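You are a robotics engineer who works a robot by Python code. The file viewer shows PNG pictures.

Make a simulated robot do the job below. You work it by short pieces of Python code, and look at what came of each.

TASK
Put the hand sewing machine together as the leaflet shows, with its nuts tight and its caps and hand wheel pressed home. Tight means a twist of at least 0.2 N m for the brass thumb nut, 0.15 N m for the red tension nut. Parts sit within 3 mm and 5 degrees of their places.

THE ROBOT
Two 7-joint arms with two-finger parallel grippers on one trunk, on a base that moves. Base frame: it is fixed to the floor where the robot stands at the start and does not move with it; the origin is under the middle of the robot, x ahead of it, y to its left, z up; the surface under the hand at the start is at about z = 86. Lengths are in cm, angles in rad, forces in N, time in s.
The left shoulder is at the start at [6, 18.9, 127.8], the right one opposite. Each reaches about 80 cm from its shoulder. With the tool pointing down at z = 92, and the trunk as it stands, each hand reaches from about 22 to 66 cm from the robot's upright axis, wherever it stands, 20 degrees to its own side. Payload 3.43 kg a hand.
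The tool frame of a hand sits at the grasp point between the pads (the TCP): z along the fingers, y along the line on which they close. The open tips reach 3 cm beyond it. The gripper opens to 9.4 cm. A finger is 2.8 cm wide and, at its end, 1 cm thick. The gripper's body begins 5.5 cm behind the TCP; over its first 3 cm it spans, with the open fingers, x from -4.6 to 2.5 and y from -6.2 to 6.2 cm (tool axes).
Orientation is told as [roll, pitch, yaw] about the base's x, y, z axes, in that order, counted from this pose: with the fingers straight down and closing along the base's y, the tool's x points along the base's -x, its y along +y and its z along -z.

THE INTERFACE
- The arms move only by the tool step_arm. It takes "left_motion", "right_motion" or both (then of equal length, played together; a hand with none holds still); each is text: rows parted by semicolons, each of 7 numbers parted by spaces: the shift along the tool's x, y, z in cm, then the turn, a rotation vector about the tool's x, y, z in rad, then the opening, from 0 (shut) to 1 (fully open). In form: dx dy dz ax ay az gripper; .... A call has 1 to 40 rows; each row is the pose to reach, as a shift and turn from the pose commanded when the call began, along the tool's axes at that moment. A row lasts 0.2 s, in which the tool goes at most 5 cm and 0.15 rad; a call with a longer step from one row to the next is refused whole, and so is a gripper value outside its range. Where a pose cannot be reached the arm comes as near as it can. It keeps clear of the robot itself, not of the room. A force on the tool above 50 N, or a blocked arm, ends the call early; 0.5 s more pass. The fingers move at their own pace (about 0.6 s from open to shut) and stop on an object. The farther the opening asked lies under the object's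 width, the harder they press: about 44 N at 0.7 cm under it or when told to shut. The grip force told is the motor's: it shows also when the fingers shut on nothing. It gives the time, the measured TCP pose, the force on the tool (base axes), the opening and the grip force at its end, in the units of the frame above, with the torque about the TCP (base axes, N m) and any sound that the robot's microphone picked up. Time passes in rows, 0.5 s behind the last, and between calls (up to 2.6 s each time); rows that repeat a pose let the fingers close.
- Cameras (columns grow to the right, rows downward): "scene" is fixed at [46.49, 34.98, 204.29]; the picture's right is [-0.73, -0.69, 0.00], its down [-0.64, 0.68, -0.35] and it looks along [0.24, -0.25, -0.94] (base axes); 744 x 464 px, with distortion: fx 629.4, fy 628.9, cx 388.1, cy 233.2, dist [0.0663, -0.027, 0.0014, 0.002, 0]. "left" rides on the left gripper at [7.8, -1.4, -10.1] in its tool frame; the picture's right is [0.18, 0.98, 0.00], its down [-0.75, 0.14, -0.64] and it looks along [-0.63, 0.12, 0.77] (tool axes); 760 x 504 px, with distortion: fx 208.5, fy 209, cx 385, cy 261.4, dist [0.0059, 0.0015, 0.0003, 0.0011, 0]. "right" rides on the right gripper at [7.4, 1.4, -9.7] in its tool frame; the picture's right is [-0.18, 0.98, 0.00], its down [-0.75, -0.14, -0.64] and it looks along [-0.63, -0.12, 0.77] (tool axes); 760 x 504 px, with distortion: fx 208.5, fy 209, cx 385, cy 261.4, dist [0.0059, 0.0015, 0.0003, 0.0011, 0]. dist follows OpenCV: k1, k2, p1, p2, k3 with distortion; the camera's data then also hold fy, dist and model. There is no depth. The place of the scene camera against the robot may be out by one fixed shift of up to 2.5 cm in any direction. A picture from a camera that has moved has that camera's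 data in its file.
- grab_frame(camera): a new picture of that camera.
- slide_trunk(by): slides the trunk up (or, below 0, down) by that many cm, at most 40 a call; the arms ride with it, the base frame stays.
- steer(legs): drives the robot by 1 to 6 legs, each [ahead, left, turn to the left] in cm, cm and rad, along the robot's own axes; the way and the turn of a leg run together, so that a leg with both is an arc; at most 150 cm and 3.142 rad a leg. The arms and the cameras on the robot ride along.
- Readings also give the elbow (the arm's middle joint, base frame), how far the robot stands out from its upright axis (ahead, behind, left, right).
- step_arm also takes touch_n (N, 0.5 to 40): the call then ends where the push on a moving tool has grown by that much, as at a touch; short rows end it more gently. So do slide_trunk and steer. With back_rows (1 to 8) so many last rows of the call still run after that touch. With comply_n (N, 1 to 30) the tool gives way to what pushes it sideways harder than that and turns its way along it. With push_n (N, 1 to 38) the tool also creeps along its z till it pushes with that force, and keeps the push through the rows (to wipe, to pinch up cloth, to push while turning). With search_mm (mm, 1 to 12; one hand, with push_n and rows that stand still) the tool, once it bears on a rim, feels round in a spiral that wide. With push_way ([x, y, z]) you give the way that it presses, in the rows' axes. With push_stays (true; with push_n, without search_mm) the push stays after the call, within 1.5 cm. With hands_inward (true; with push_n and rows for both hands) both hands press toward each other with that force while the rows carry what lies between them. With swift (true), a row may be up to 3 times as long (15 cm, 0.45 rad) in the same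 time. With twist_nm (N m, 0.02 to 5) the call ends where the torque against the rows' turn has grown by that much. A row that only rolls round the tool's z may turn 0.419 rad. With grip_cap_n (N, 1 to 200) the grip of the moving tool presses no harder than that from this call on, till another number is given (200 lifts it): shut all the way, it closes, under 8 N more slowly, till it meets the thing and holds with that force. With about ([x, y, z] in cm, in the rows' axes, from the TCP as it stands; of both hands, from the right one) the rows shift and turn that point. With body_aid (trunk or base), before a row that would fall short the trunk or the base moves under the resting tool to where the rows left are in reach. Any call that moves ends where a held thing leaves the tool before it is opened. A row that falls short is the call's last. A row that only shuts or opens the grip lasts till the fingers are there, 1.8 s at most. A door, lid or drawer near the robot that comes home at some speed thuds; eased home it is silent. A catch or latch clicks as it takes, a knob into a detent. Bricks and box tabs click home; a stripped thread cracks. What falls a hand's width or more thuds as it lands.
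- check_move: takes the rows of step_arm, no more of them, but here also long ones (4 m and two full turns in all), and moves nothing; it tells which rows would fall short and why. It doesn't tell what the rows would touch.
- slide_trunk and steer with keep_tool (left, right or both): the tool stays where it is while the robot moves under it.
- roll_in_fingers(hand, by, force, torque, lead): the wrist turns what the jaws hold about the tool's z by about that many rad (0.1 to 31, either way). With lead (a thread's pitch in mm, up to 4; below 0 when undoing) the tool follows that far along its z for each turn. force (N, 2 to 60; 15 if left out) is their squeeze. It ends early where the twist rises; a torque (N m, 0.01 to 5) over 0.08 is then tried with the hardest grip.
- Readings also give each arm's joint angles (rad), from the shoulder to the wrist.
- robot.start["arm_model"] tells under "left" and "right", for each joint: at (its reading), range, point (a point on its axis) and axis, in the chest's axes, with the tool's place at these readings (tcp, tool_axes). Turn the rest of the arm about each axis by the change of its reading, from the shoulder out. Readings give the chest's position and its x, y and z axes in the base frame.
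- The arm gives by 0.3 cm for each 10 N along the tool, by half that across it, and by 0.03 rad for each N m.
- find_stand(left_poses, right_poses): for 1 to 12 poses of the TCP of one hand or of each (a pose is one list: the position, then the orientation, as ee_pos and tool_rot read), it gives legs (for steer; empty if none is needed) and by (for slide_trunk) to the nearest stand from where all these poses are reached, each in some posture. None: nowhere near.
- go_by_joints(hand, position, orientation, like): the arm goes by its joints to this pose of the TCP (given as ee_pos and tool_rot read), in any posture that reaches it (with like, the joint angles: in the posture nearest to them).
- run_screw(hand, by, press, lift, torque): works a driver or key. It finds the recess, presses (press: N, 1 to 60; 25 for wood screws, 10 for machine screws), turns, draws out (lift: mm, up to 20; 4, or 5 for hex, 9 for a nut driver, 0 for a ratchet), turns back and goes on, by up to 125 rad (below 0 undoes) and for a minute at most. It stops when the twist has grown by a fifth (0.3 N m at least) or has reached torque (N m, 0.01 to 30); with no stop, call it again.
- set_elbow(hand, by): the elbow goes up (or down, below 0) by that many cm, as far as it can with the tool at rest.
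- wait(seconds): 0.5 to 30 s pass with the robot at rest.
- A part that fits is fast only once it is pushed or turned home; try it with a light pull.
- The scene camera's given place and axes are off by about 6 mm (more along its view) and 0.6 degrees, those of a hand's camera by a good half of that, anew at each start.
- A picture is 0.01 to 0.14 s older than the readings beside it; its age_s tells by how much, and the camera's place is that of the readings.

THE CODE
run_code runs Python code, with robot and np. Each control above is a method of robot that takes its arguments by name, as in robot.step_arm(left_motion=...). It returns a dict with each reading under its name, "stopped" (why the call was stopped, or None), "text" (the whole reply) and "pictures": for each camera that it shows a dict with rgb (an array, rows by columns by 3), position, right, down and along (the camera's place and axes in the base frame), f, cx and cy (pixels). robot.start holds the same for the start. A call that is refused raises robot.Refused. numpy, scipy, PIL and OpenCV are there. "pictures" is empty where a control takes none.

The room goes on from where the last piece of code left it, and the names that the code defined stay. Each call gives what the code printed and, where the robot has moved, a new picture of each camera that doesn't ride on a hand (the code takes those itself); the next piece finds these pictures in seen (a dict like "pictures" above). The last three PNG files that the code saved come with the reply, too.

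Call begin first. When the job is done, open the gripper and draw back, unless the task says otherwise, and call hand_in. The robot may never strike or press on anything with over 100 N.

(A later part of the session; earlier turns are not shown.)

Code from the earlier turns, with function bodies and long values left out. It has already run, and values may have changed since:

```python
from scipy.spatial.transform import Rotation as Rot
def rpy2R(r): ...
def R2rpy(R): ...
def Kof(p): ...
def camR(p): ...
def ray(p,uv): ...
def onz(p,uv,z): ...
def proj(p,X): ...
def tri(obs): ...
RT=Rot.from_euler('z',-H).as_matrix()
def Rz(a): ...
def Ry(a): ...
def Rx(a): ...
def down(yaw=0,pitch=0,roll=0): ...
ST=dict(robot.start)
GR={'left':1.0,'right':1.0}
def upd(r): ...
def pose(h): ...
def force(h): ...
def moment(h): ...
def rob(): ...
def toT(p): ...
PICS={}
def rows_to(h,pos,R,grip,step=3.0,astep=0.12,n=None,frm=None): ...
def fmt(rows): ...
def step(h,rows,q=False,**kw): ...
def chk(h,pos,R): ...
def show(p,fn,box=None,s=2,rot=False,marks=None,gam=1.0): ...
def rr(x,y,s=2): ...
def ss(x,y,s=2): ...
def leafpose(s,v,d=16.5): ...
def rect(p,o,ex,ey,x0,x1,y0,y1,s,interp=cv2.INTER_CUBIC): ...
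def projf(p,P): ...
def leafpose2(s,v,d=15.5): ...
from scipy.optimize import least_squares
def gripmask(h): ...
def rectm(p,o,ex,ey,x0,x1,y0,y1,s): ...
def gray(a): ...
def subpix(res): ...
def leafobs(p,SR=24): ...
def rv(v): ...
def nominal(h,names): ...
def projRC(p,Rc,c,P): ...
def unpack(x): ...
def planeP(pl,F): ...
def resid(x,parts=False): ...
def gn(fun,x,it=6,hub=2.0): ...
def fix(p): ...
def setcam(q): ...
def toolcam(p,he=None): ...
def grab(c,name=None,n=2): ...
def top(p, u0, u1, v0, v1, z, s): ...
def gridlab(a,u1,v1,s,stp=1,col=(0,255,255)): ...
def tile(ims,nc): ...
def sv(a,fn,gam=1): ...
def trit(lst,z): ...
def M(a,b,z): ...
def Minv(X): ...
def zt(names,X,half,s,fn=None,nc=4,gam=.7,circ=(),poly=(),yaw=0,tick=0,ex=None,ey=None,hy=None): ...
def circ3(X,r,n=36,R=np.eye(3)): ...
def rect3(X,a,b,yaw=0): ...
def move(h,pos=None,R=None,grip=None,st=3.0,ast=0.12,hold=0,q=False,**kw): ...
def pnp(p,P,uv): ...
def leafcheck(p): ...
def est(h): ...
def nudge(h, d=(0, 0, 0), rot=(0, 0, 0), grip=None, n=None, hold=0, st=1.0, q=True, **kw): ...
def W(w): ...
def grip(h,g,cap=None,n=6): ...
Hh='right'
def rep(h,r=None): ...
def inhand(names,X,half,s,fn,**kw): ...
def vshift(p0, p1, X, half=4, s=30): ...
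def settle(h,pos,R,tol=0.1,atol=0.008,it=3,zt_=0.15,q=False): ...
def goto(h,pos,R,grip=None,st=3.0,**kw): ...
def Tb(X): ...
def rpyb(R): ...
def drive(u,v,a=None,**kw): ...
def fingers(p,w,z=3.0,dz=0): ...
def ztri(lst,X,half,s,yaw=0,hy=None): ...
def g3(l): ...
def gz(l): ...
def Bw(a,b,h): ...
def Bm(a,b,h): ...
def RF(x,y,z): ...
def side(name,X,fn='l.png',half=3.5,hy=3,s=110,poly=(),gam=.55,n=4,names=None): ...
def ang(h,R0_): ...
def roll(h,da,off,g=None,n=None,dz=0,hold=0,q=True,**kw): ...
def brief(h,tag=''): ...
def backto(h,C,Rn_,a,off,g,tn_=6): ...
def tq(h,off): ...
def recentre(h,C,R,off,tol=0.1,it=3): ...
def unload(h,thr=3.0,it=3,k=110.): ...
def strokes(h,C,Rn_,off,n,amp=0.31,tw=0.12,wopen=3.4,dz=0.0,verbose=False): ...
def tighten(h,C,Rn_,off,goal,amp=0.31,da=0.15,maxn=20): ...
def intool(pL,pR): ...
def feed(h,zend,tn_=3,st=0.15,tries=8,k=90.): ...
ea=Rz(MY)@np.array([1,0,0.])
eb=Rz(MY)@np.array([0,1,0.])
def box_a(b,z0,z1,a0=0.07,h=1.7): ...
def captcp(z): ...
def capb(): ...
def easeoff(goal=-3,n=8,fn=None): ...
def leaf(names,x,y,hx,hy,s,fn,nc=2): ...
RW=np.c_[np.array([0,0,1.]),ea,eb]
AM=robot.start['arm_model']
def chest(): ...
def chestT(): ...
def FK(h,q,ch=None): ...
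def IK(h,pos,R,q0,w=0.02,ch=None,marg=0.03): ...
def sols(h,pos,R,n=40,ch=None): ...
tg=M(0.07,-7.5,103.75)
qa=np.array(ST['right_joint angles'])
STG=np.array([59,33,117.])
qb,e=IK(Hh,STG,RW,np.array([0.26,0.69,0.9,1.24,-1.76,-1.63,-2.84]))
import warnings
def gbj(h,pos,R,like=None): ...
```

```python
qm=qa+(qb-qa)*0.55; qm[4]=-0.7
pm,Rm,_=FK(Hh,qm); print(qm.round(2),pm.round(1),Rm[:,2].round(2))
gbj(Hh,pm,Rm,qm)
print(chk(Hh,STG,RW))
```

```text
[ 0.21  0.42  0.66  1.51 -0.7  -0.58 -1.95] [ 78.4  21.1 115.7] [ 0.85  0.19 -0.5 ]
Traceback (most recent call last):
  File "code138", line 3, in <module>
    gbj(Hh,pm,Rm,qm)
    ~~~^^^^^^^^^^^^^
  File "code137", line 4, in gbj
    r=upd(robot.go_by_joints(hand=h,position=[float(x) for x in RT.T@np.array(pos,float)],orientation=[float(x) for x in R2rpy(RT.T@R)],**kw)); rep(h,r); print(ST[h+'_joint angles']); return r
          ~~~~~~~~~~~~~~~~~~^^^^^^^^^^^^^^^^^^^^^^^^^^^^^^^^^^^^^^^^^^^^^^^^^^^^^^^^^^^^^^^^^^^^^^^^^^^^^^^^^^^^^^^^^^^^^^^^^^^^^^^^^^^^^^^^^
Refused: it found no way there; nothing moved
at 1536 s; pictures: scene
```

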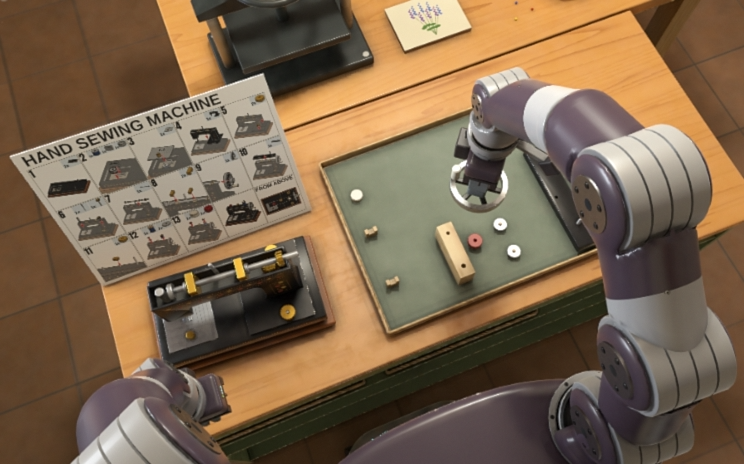

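```python
def rows_path(h,poses):
    p0,R0_=pose(h); return [list(R0_.T@(p-p0))+list(Rot.from_matrix(R0_.T@R).as_rotvec())+[GR[h]] for p,R in poses]
def jpath(h,qs,ns):
    out=[]
    for (q1,q2),n in zip(zip(qs[:-1],qs[1:]),ns):
        for t in np.linspace(0,1,n+1)[1:]: out.append(FK(h,q1+(q2-q1)*t)[:2])
    return out
qa=np.array(ST['right_joint angles'])
q1=qa.copy(); q1[5]=-0.9; q1[1]=0.25; q1[2]=0.55; q1[3]=1.9
PP=jpath(Hh,[qa,q1,qb],[14,24])
for p,R in PP[::3]+PP[-1:]: print(p.round(1),R[:,2].round(2),(p+R@[8.2,1.5,-10.8]).round(0))
r=robot.check_move(right_motion=fmt(rows_path(Hh,PP))); print(r['text'])
```

```text
[ 62.5  23.9 115.5] [ 0.1 -0.  -1. ] [ 55.  18. 126.]
[ 67.1  23.7 115.2] [ 0.38 -0.01 -0.93] [ 57.  18. 123.]
[ 70.9  23.6 116.6] [ 0.62 -0.02 -0.78] [ 59.  18. 121.]
[ 73.6  23.5 119.3] [ 0.82 -0.03 -0.57] [ 61.  18. 121.]
[ 74.9  23.4 123.1] [ 0.95 -0.03 -0.32] [ 63.  18. 121.]
[ 75.7  24.6 124.8] [ 0.98  0.07 -0.17] [ 65.  17. 122.]
[ 76.2  26.6 124.7] [ 0.97  0.23 -0.11] [ 67.  16. 124.]
[ 75.7  28.7 124.2] [ 0.91  0.41 -0.06] [ 69.  17. 125.]
[ 74.3  30.8 123.3] [ 0.82  0.58 -0.03] [ 70.  18. 126.]
[ 71.9  32.4 122.1] [ 0.68  0.73 -0.02] [ 70.  20. 127.]
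[ 68.7  33.5 120.6] [ 0.52  0.85 -0.01] [ 68.  22. 127.]
[ 64.9  33.8 119. ] [ 0.33  0.94 -0.01] [ 65.  22. 127.]
[ 60.5  33.4 117.5] [ 0.13  0.99 -0.  ] [ 61.  22. 126.]
[ 59.  33. 117.] [0.06 1.   0.  ] [ 60.  22. 125.]
right hand would fall short: row 34 (row 34: joint 7 at its end (1 is at the shoulder); short by 0.9 cm and 3.962 rad; another posture of the arm reaches the last pose; with body_aid the robot looks for a place from which the rows are in reach)
at 1536 s; pictures: scene
```

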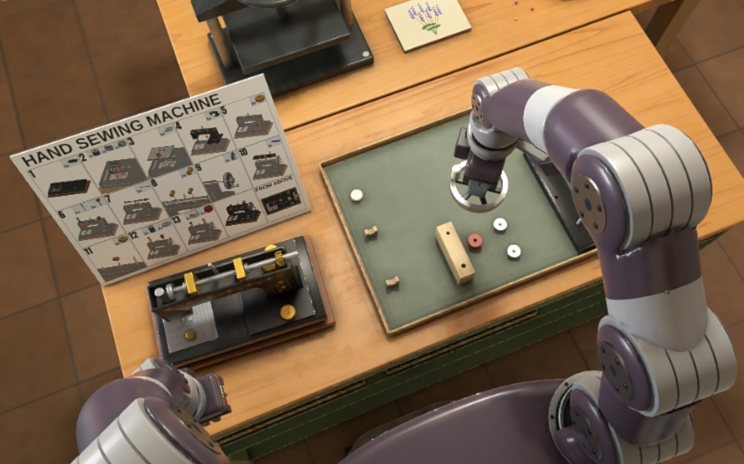

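```python
PP=jpath(Hh,[qa,q1],[20])
rw=rows_path(Hh,PP); print(robot.check_move(right_motion=fmt(rw))['text'])
step(Hh,rw+[rw[-1]]); print(ST['right_joint angles'])
qc=np.array(ST['right_joint angles'])
PP=jpath(Hh,[qc,qb],[30]); rw=rows_path(Hh,PP); print(robot.check_move(right_motion=fmt(rw))['text'], np.linalg.norm(rw[-1][3:6]))
```

```text
every row is in reach
right t=1540.6 p=[ 74.95  23.53 124.66] rpy=[-1.288 -0.613  1.374] F=[-1.1  1.1 -2.9] M=[-0.02  0.08  0.04] w=2.58 g=42.4
[0.035, 0.15, 0.721, 1.785, 0.01, -0.855, -0.942]
every row is in reach 2.6360436375004257
at 1541 s; pictures: scene
```

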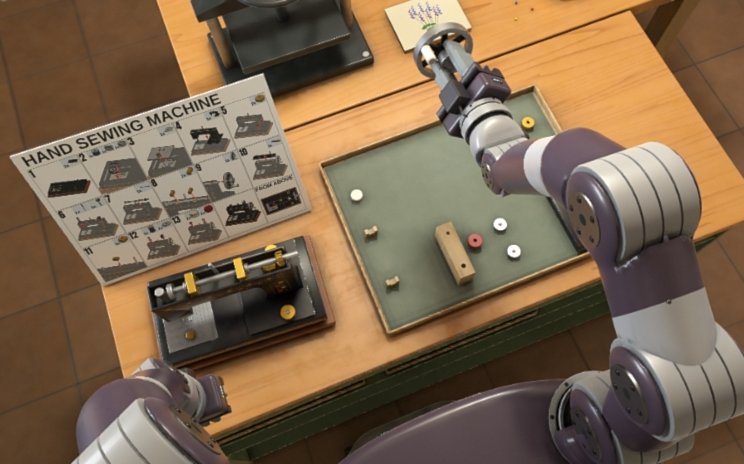

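```python
step(Hh,rw+[rw[-1]]); print(ST['right_joint angles'])
print(pose(Hh),est(Hh))
settle(Hh,STG,RW)
grab('right','Y5',n=3)
inhand(['Y4','Y5'],[0,0,3.0],5.5,65,'a.png',tick=.5,circ=[4.5,3.6])
show(PICS['Y5'],'b.png',s=2,rot=False,gam=.8)
print(chk(Hh,M(0.07,-7.0,103.75),RW))
```

```text
right t=1547.7 p=[ 58.95  32.97 116.74] rpy=[-2.236  1.568  2.417] F=[-0.2 -0.2 -3.2] M=[-0.1   0.03  0.05] w=2.58 g=43.1
[0.351, 0.489, 0.99, 1.267, -1.833, -1.681, -2.759]
(array([ 58.951,  32.966, 116.74 ]), array([[ 0.002,  0.998,  0.059],
       [-0.002, -0.059,  0.998],
       [ 1.   , -0.002,  0.002]])) (array([ 58.907,  32.968, 116.704]), array([[ 0.002,  0.998,  0.059],
       [-0.001, -0.059,  0.998],
       [ 1.   , -0.002,  0.001]]))
settled(1) err [0.03  0.024 0.101] [-0.     0.002 -0.002]
every row is in reach
at 1548 s; pictures: scene, a.png, b.png
```

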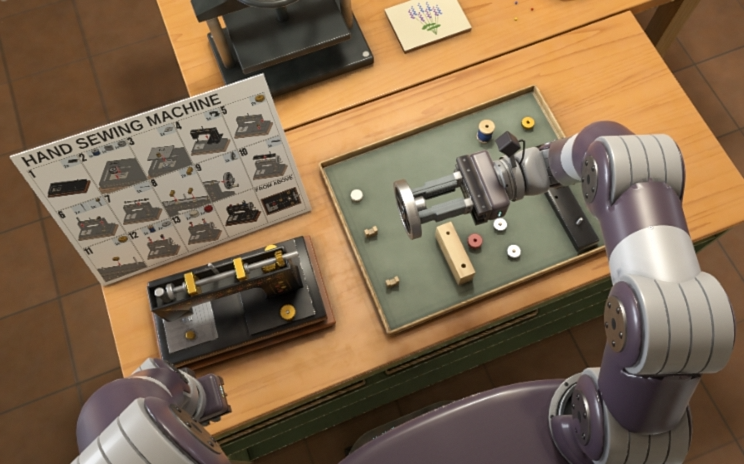

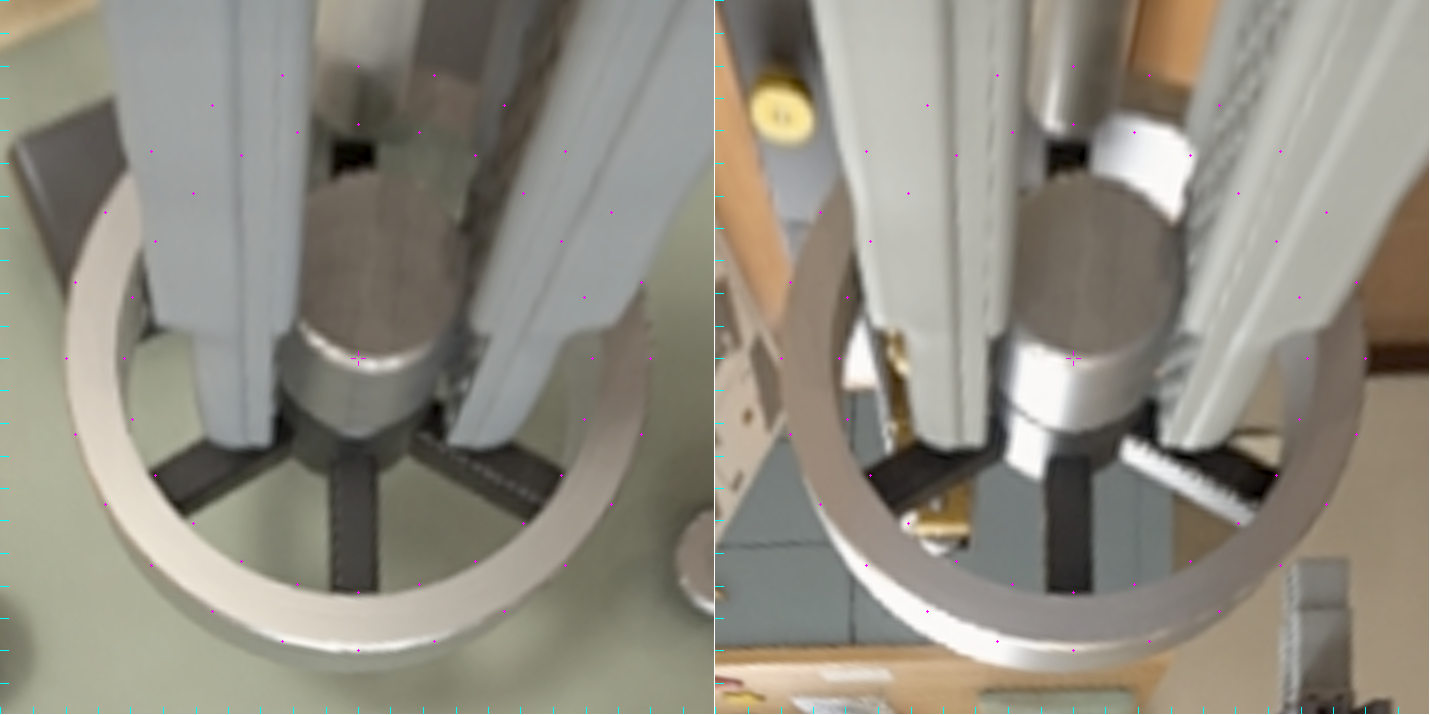

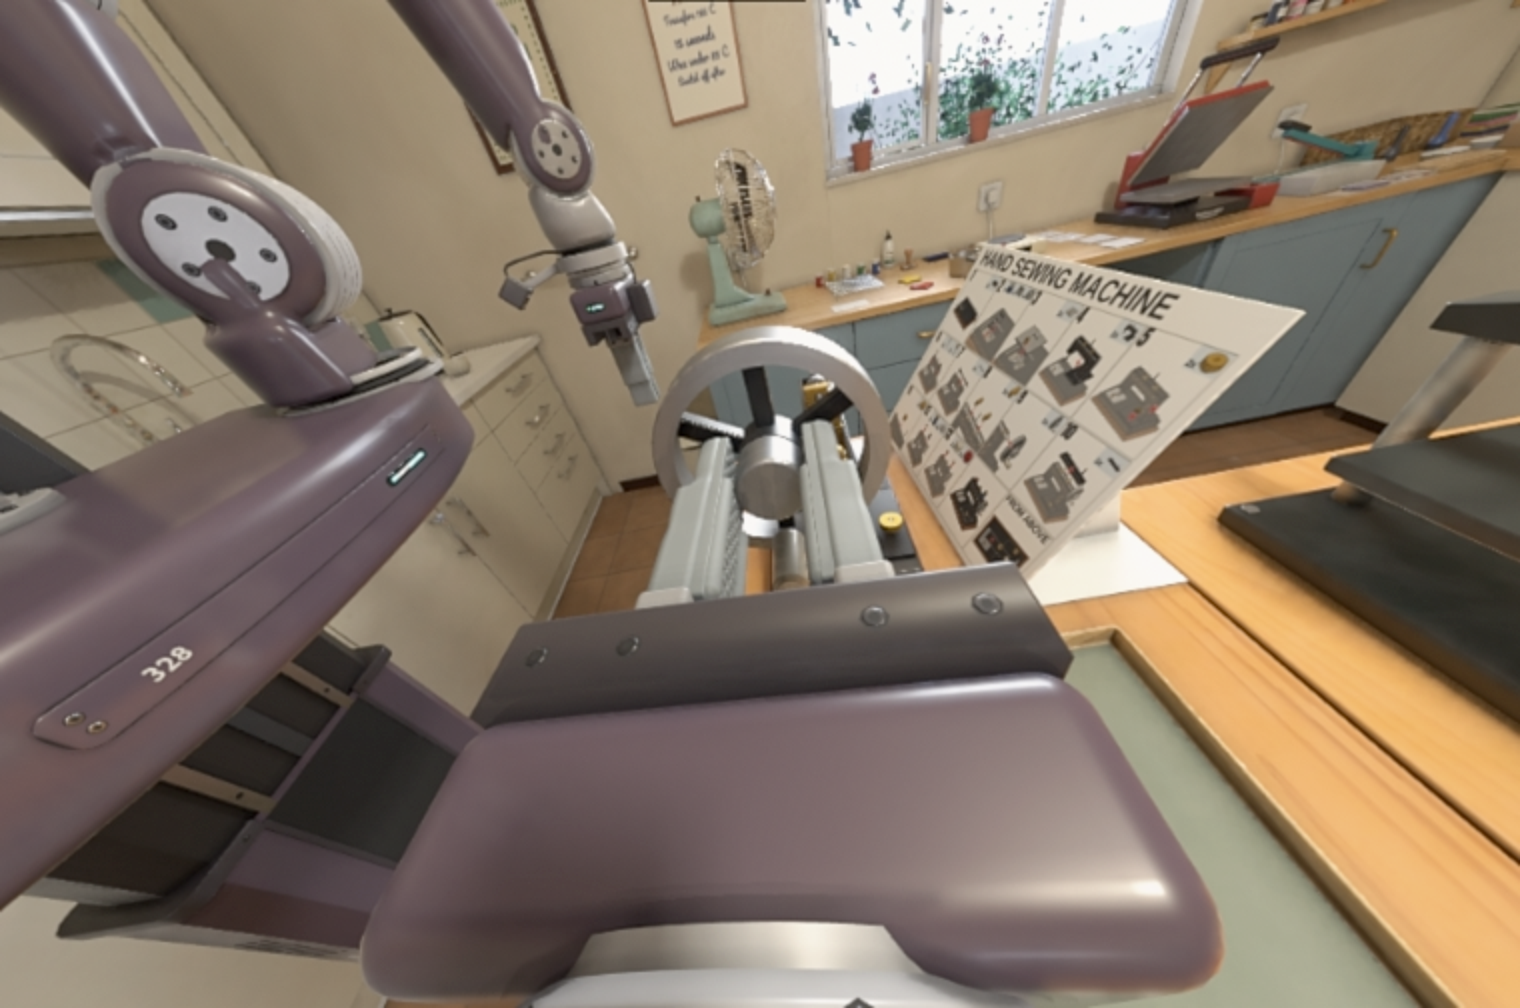

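```python
def wf(b,a=0.07,z=103.75): return M(a,b-4.35,z)-RW@np.array([0.03,0,0])
move(Hh,M(0.07,-20,110),RW,q=True)
goto(Hh,wf(-8.2),RW); print(ST['right_joint angles'])
print(chk('left',[49,66,103],down(0.3)))
move('left',[46,70,110],down(0.3),q=True)
move('left',[50,66,102],down(0.3))
grab('left','Y6',n=4); grab('right','Y6r',n=4)
show(PICS['Y6'],'a.png',s=2,rot=True,gam=.7)
side('Y6',M(0.07,-6.5,103.75),'l.png',names=['Y6'],half=6,hy=6,s=80,poly=[circ3(M(0.07,-5.02,103.75),.5,R=RW),circ3(M(0.07,-8.2,103.75),.5,R=RW),circ3(M(0.07,-8.2,103.75),4.5,R=RW)])
```

```text
settled(0) err [-0.062 -0.015  0.086] [-0.003 -0.003  0.001]
[-0.023, 1.014, 0.901, 0.888, -1.489, -1.539, -2.808]
every row is in reach
left t=1553.6 p=[ 49.7   65.88 101.92] rpy=[ 0.002 -0.001  0.297] F=[-0.2 -0.4  0.1] M=[-0.01  0.04  0.  ] w=0.53 g=0.0
at 1554 s; pictures: scene, a.png, l.png
```

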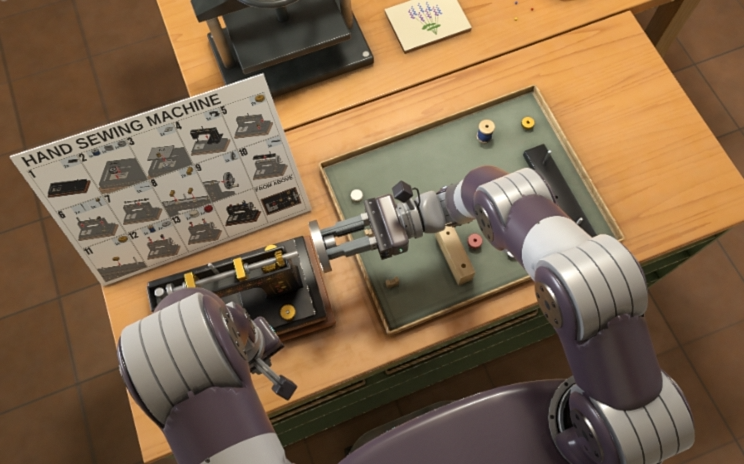

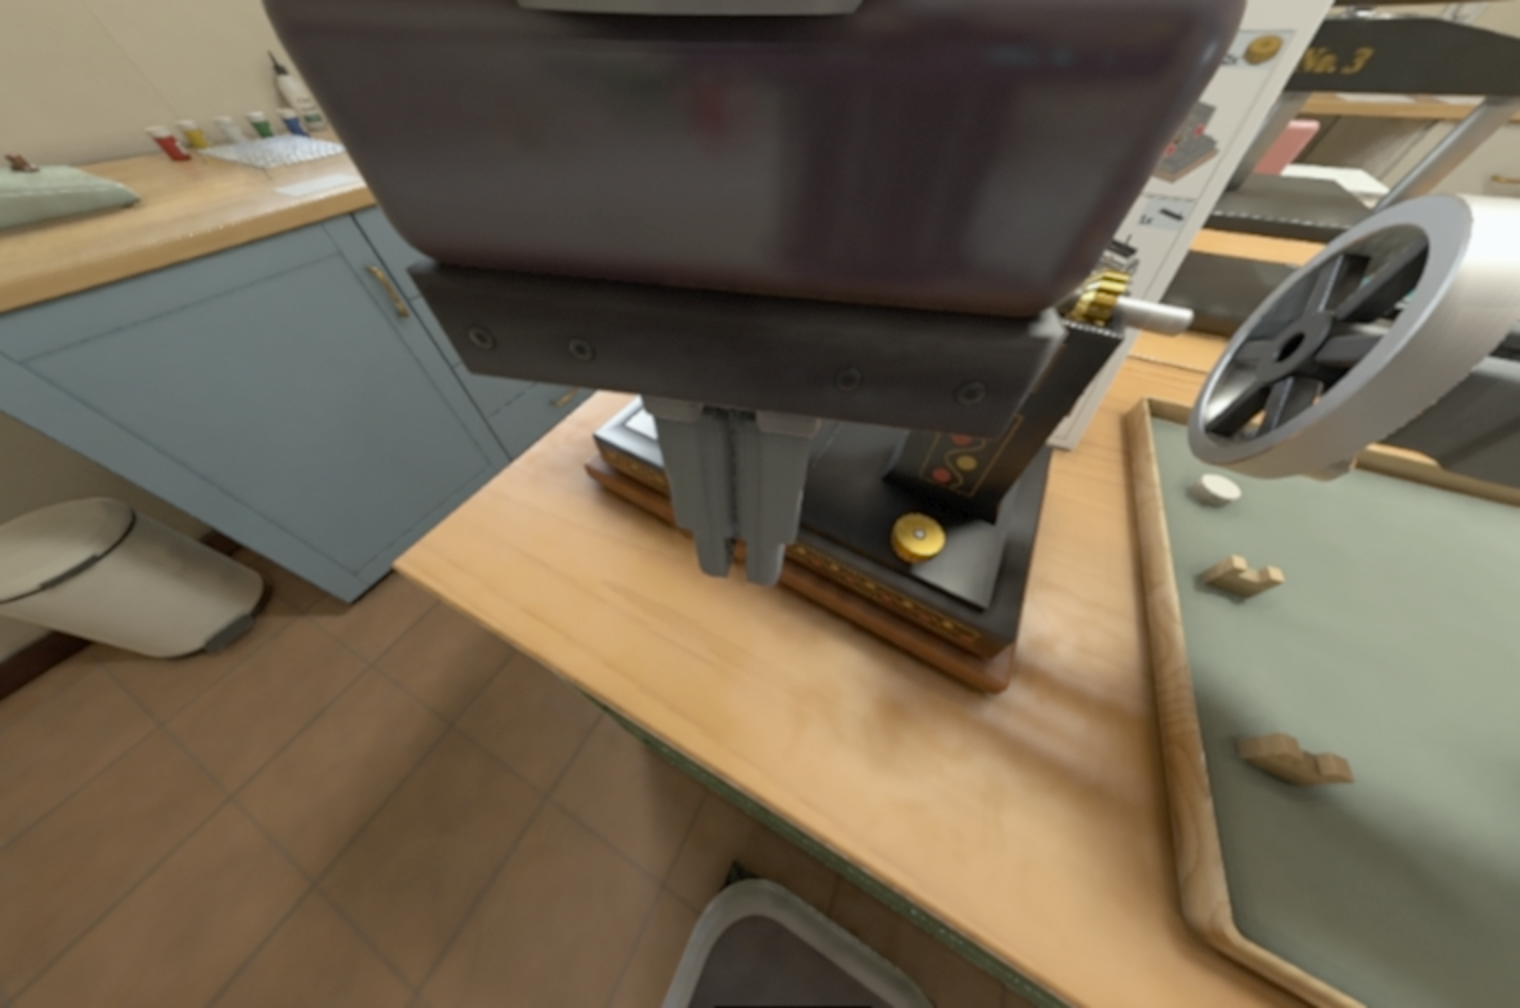

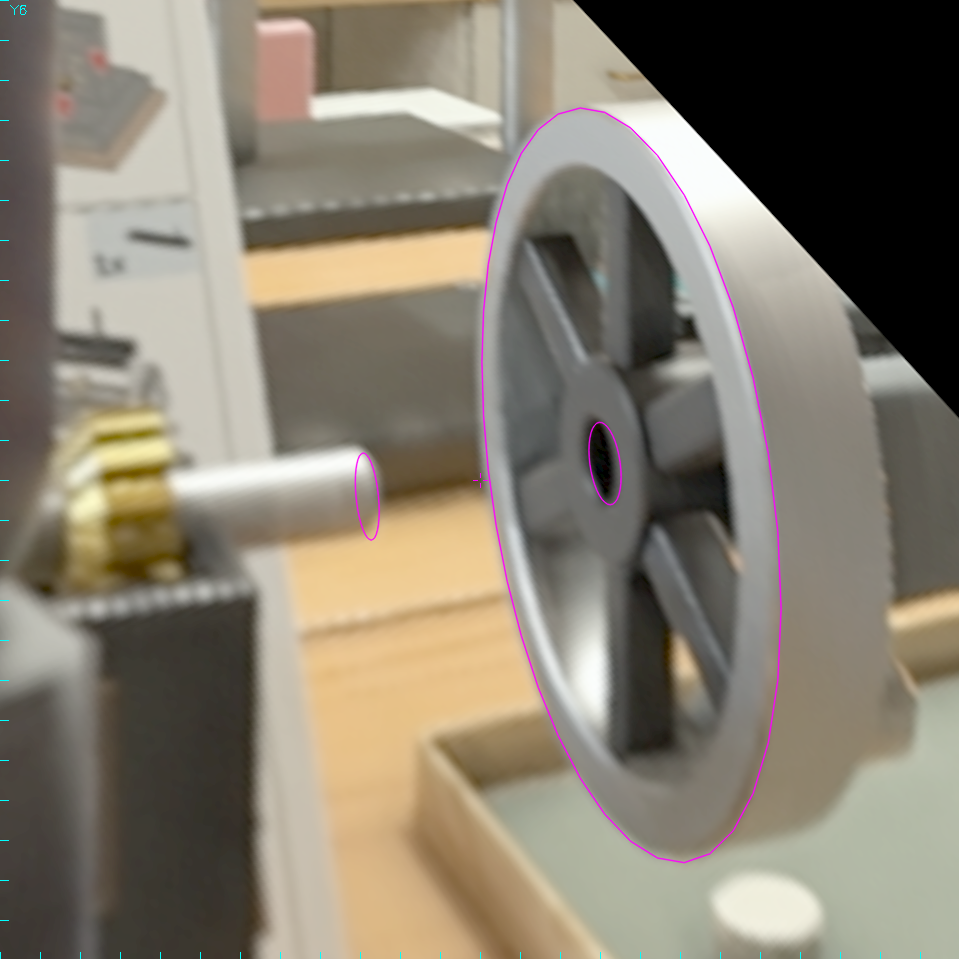

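```python
def face():
    p,R=est(Hh); return Minv(p+R@np.array([0.03,0,4.35]))
goto(Hh,wf(-5.5,z=103.76),RW,tol=0.06,zt_=0.06); print(face())
grab('left','Y7',n=3)
r=nudge(Hh,eb*1.9,st=0.1,touch_n=3); print(face(),force(Hh),moment(Hh),r.get('stopped'))
grab('left','Y8',n=3)
side('Y7',M(0.07,-5,103.75),'l.png',names=['Y7','Y8'],half=3.5,hy=4,s=100,poly=[circ3(M(0.07,-5.02,103.75),.5,R=RW)])
```

```text
settled(3) err [ 0.139  0.096 -0.109] [-0.002  0.     0.003]
[  0.191  -5.397 103.641]
right t=1558.6 p=[ 63.58  50.2  103.8 ] rpy=[2.635 1.569 1.009] F=[0.1 0.6 1.9] M=[0.1  0.   0.01] w=2.58 g=43.0 | stopped in row 9 (right hand): the force on the tool changed by as much as was asked; the commanded pose now lies on the row's line, as far along as the tool got
[  0.144  -4.699 103.717] [0.056 0.58  1.9  ] [0.098 0.003 0.01 ] stopped in row 9 (right hand): the force on the tool changed by as much as was asked; the commanded pose now lies on the row's line, as far along as the tool got
at 1559 s; pictures: scene, l.png
```

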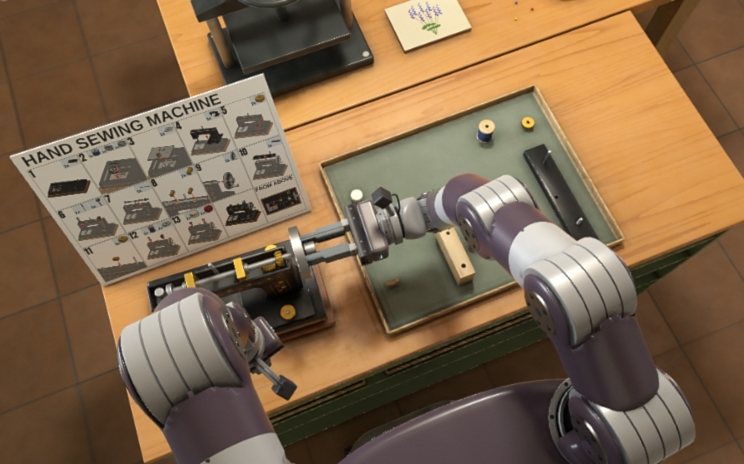

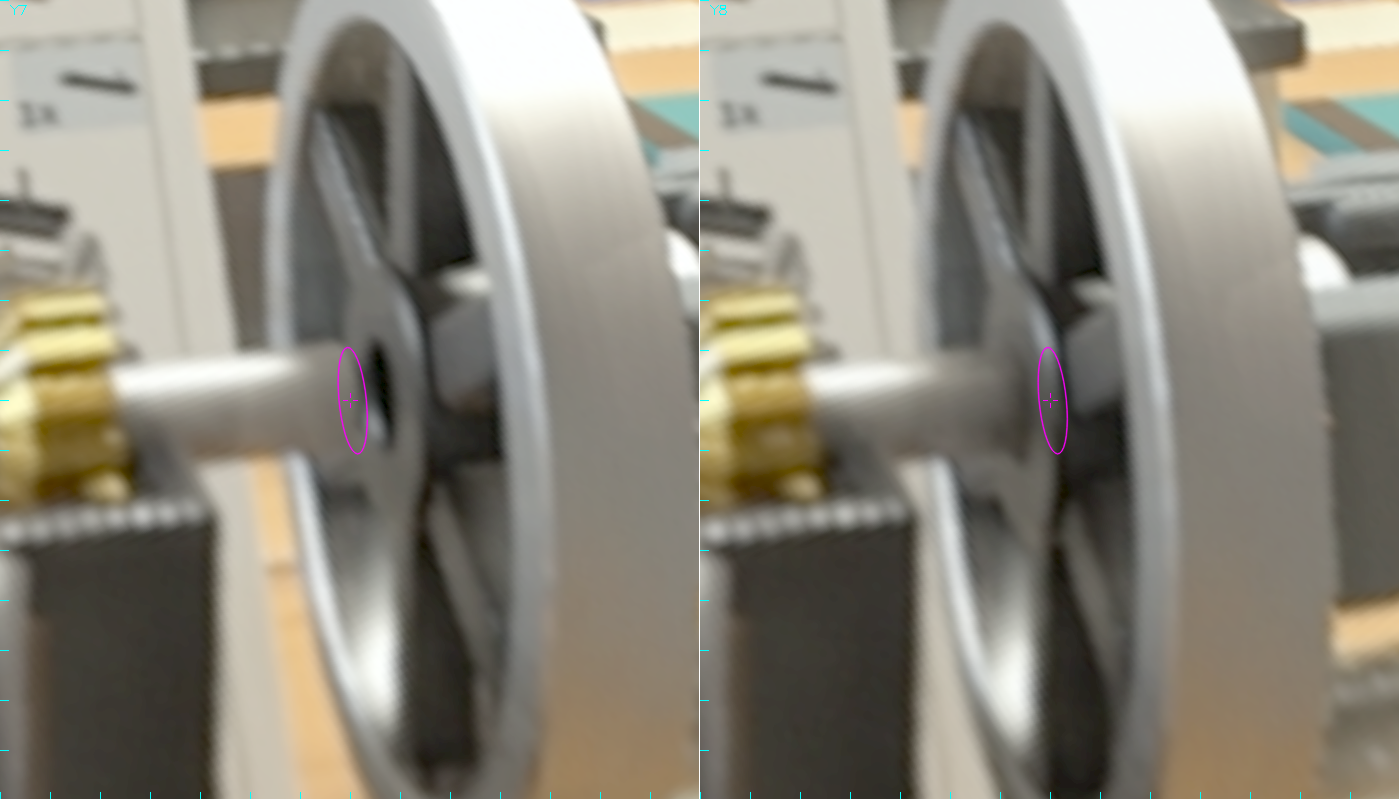

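```python
FW=np.array([0,0,-3.1])
def relax(k=0.013):
    f=force(Hh)-FW; f=f-eb*(f@eb); nudge(Hh,f*k,hold=1); print('relax',face().round(2),(force(Hh)-FW).round(1),moment(Hh).round(2))
relax()
for i in range(3):
    r=step(Hh,[[0,0,0,0,0,0,0]]*6,push_n=5); print(face())
    if abs((force(Hh)-FW)@eb)>3.5: break
    relax()
grab('left','Y9',n=3)
side('Y7',M(0.07,-5,103.75),'l.png',names=['Y8','Y9'],half=3.5,hy=4,s=100,poly=[circ3(M(0.07,-5.02,103.75),.5,R=RW)])
```

```text
relax [  0.14  -4.7  103.73] [-0.3  0.1  4.6] [ 0.11 -0.   -0.03]
right t=1560.5 p=[ 63.56  50.72 103.71] rpy=[3.037 1.569 1.411] F=[ 0.  -1.7  0.7] M=[ 0.02 -0.02  0.  ] w=2.58 g=42.9
[  0.071  -4.097 103.715]
relax [  0.15  -3.91 103.62] [-0.2 -0.4  4. ] [0.09 0.01 0.01]
right t=1562.6 p=[ 63.5   51.21 103.63] rpy=[3.098 1.565 1.47 ] F=[ 0.8 -1.2  2.6] M=[ 0.07  0.02 -0.04] w=2.58 g=43.1
[ -0.023  -3.699 103.627]
relax [ -0.03  -3.66 103.64] [ 1.6 -1.   2. ] [-0.02  0.01 -0.02]
right t=1564.5 p=[ 63.56  51.48 103.74] rpy=[-2.596  1.57   2.06 ] F=[-0.1 -6.5 -1. ] M=[-0.06 -0.03  0.01] w=2.58 g=42.3 | heard: snap
[  0.054  -3.408 103.791]
at 1565 s; pictures: scene, l.png
```

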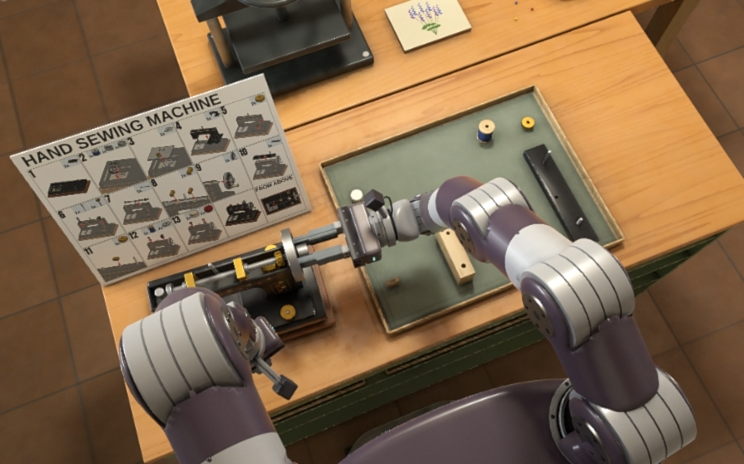

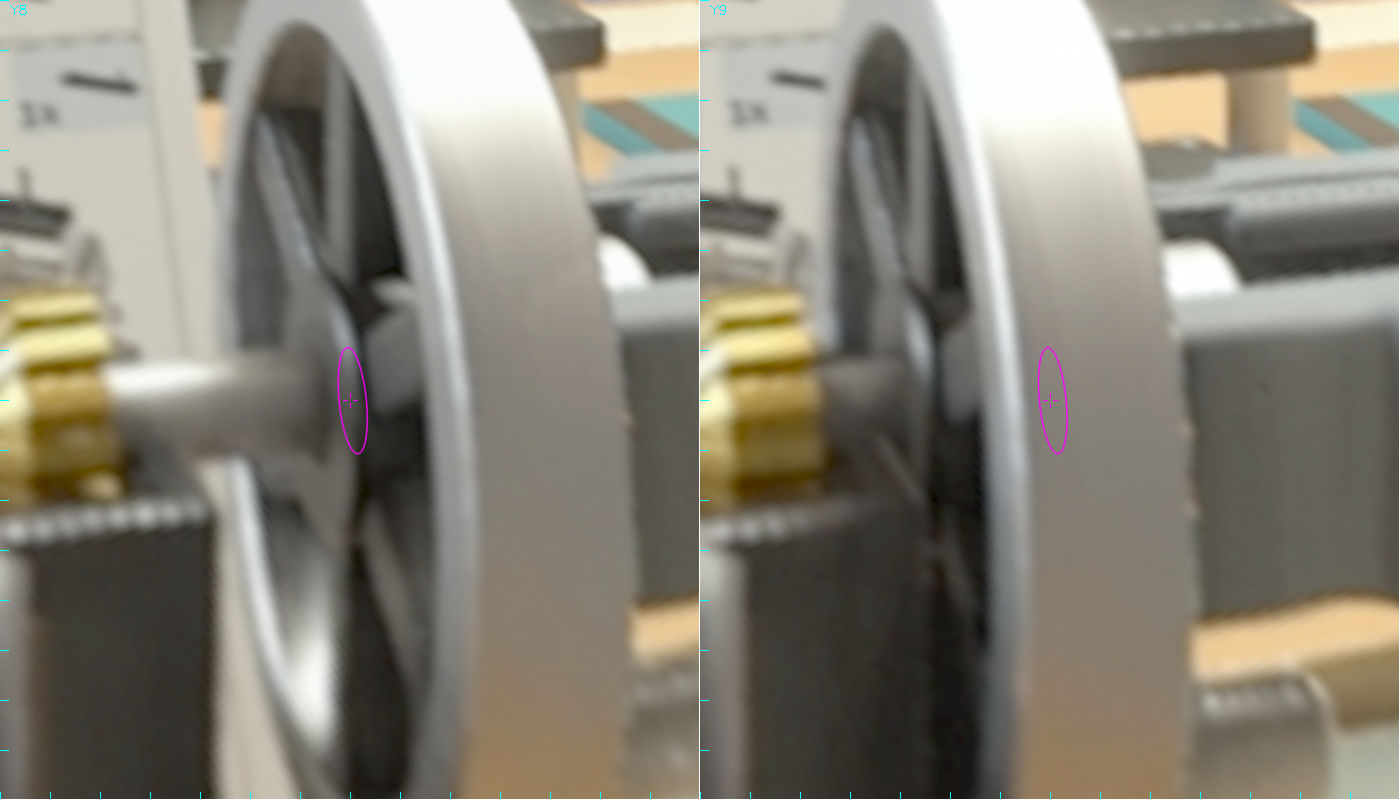

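```python
r=step(Hh,[[0,0,0,0,0,0,0]]*8,push_n=12); print(face())
for i in range(6):
    f=force(Hh); fb=f@eb
    if fb>3.3: break
    d=-min(0.3,max(0.08,(4-fb)*0.025)); fl=f-eb*fb
    nudge(Hh,eb*d+fl*0.008,hold=2); print(face().round(2),force(Hh).round(1))
nudge(Hh,eb*0.13,hold=2); print(face().round(2),force(Hh).round(1))
```

```text
right t=1566.3 p=[ 63.57  51.49 103.74] rpy=[-2.28   1.57   2.376] F=[ -0.8 -12.8  -1.7] M=[-0.12  0.01  0.08] w=2.58 g=42.8
[  0.064  -3.401 103.791]
[  0.06  -3.4  103.8 ] [-0.5 -6.7  1. ]
[  0.06  -3.41 103.78] [1.3 0.7 1.8]
[  0.07  -3.41 103.79] [0.4 1.1 2.4]
[  0.03  -3.54 103.77] [ 0.1  0.  -0.3]
[  0.06  -3.69 103.71] [-0.8  0.5 -2.8]
[  0.05  -3.69 103.71] [-0.9  3.5  0.6]
[  0.06  -3.68 103.71] [-2.2  0.5  2.5]
at 1571 s; pictures: scene
```

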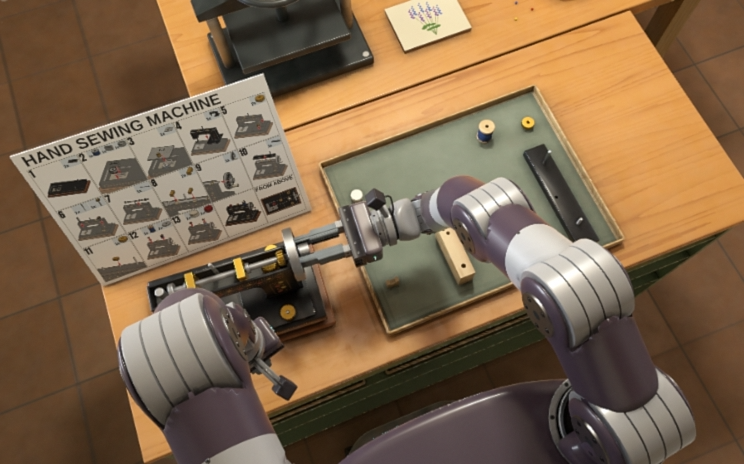

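```python
f=force(Hh); nudge(Hh,eb*0.15+np.array([f[0],0,f[2]+1.5])*0.012,hold=2); print(face().round(2),force(Hh).round(1))
if face()[1]<-3.63: nudge(Hh,eb*0.1,hold=2); print(face().round(2),force(Hh).round(1))
grip(Hh,W(3.8),n=4)
nudge(Hh,-eb*8,st=1.5,hold=2); rep(Hh)
grab('left','Y10',n=3); grab('right','Y10r',n=3)
side('Y7',M(0.07,-4.5,103.75),'l.png',names=['Y10'],half=6,hy=6,s=70,poly=[circ3(M(0.07,-3.55,103.75),4.5,R=RW),circ3(M(0.07,-6.9,103.75),1.3,R=RW)])
zt(['Y10r'],M(0.07,-4.9,103.75),6,70,'a.png',ex=ea,ey=[0,0,-1],circ=[4.5],tick=.5)
```

```text
[  0.04  -3.5  103.7 ] [-0.1 -0.3 -1.1]
right t=1573.3 p=[ 63.56  51.24 103.78] rpy=[-1.636  1.57   3.022] F=[-0.4  0.1 -0.5] M=[ 0.    0.   -0.04] w=3.76 g=0.1
right t=1575.1 p=[ 63.07  43.28 103.81] rpy=[ 1.383  1.57  -0.244] F=[ 0.3 -0.6  0.1] M=[-0.04  0.01  0.02] w=3.76 g=0.0
at 1575 s; pictures: scene, l.png, a.png
```

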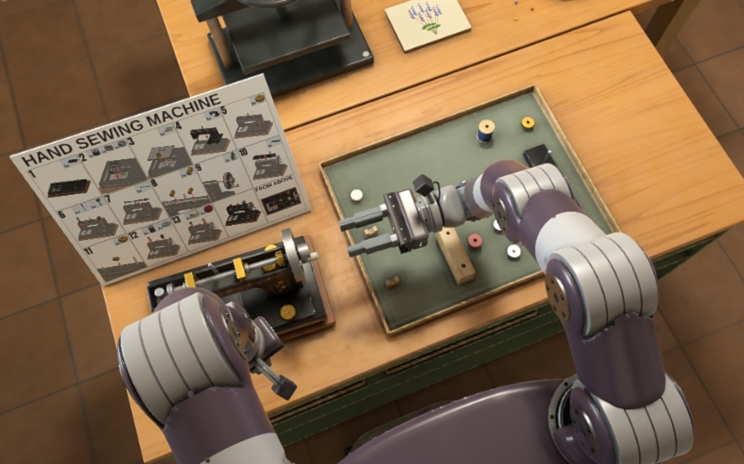

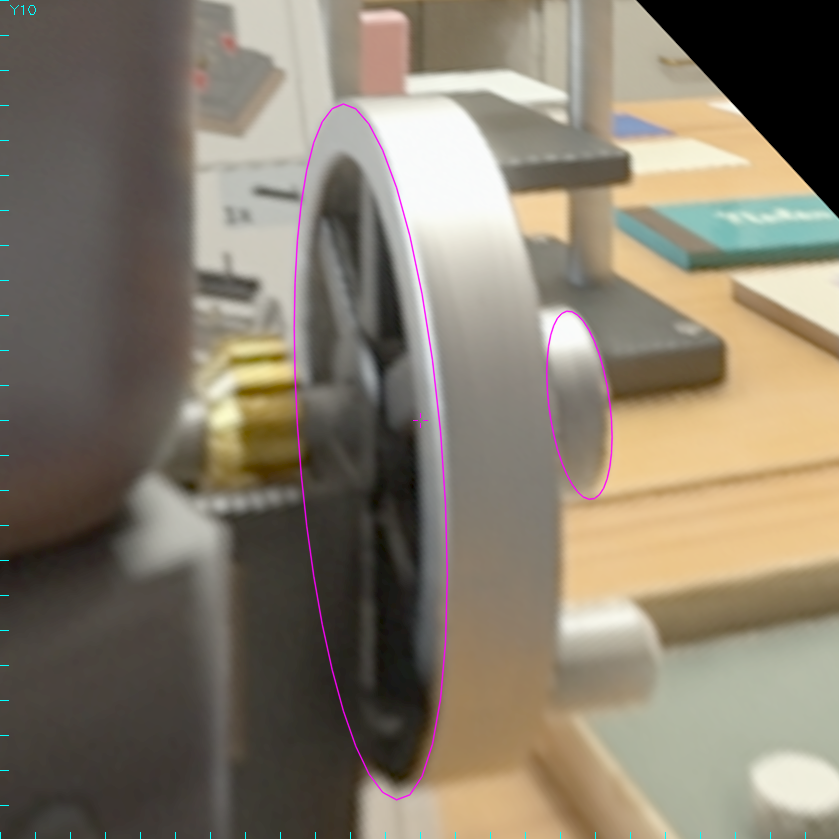

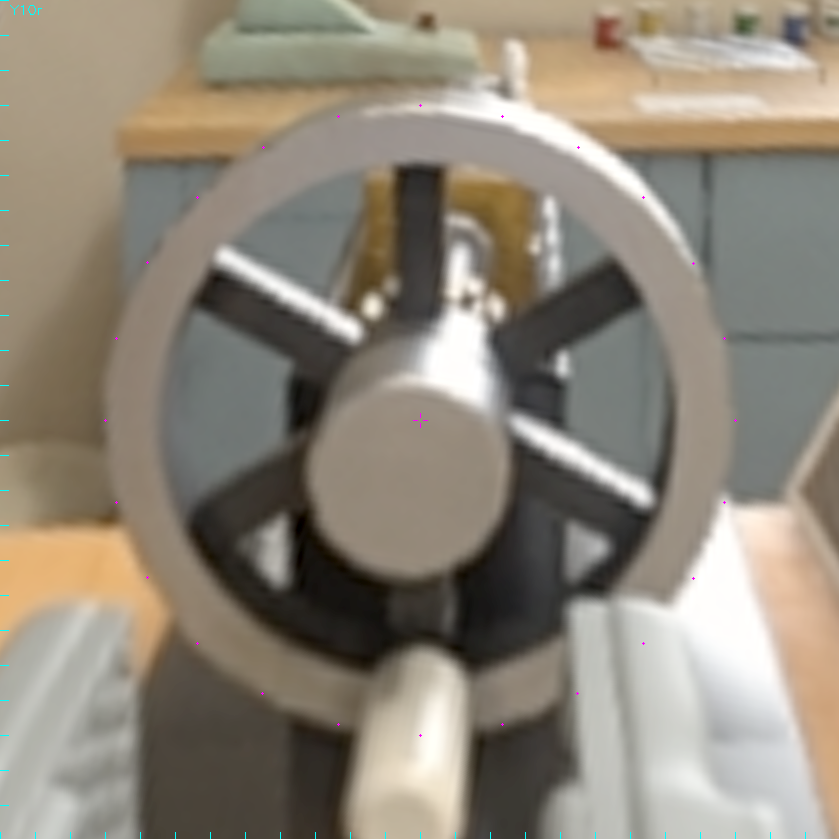

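```python
move('left',[47,70,111],down(0.2),q=True); move('left',RF(27.5,30,111),down(0),q=True)
move(Hh,M(0.07,-20,110),RW,q=True); move(Hh,STG,RW,q=True)
qn=np.array(ST['right_joint angles']); print(qn)
PP=jpath(Hh,[qn,qc],[26]); rw=rows_path(Hh,PP); print(robot.check_move(right_motion=fmt(rw))['text'])
step(Hh,rw+[rw[-1]]); qn=np.array(ST['right_joint angles']); print(qn)
qd=qa.copy(); qd[0]=qn[0]; qd[4]=qn[4]*0; qd[6]=qn[6]
PP=jpath(Hh,[qn,qd],[18]); rw=rows_path(Hh,PP); print(robot.check_move(right_motion=fmt(rw))['text'])
step(Hh,rw+[rw[-1]]); print(ST['right_joint angles'])
move(Hh,[60,24,114],down(0))
print(ST['right_joint angles'])
```

```text
[ 0.337  0.469  1.026  1.239 -1.82  -1.676 -2.747]
every row is in reach
right t=1585.2 p=[ 75.05  22.9  124.89] rpy=[-1.298 -0.62   1.374] F=[-0.1 -0.2 -0.4] M=[-0.02  0.    0.02] w=3.76 g=0.0
[ 0.049  0.117  0.777  1.742 -0.003 -0.843 -0.93 ]
every row is in reach
right t=1589.2 p=[ 60.79  23.45 116.09] rpy=[0.001 0.004 0.892] F=[-0.1  0.3  0.2] M=[ 0.01 -0.02  0.03] w=3.76 g=0.0
[0.045, 0.339, 0.337, 1.745, -0.007, 0.723, -0.923]
right t=1591.3 p=[ 59.94  24.02 114.1 ] rpy=[-0.005  0.001 -0.003] F=[-0.  -0.4 -1. ] M=[0.02 0.01 0.01] w=3.76 g=0.0
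[0.031, 0.34, 0.38, 1.778, -0.003, 0.642, -0.017]
at 1591 s; pictures: scene
```

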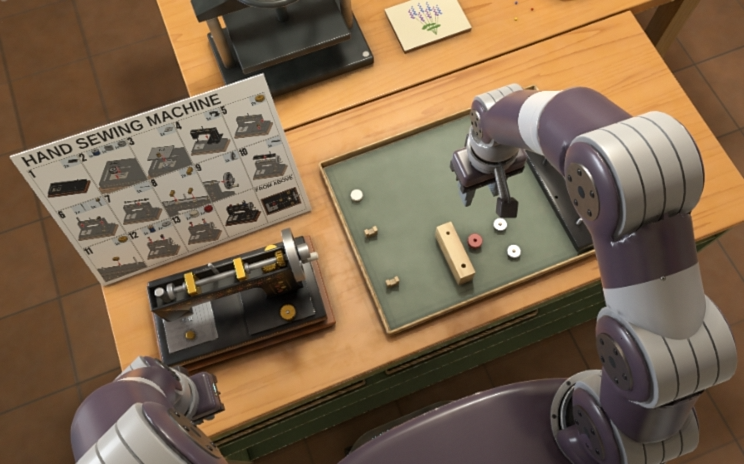

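```python
drive(16.5,22)
goto(Hh,[60,3,104],down(0),grip=W(6.5)); grab('right','Z0',n=3)
goto(Hh,[70,3,103],down(0)); grab('right','Z1',n=3)
goto(Hh,[66,3,101],down(-1.4)); grab('right','Z2',n=3)
zt(['Z0','Z1','Z2'],[62.3,2.2,88.5],4,58,'a.png',tick=.5,hy=12.5)
show(PICS['Z2'],'b.png',s=2,rot=True,gam=.6)
```

```text
robot [16.131 21.93   0.007] None [48.1, 25.1, 35.4, 26.6]
settled(1) err [ 0.022  0.052 -0.085] [0.003 0.003 0.003]
settled(3) err [-0.064 -0.107 -0.014] [ 0.003 -0.002 -0.002]
settled(2) err [-0.018 -0.051 -0.083] [-0.001  0.002  0.002]
at 1602 s; pictures: scene, a.png, b.png
```

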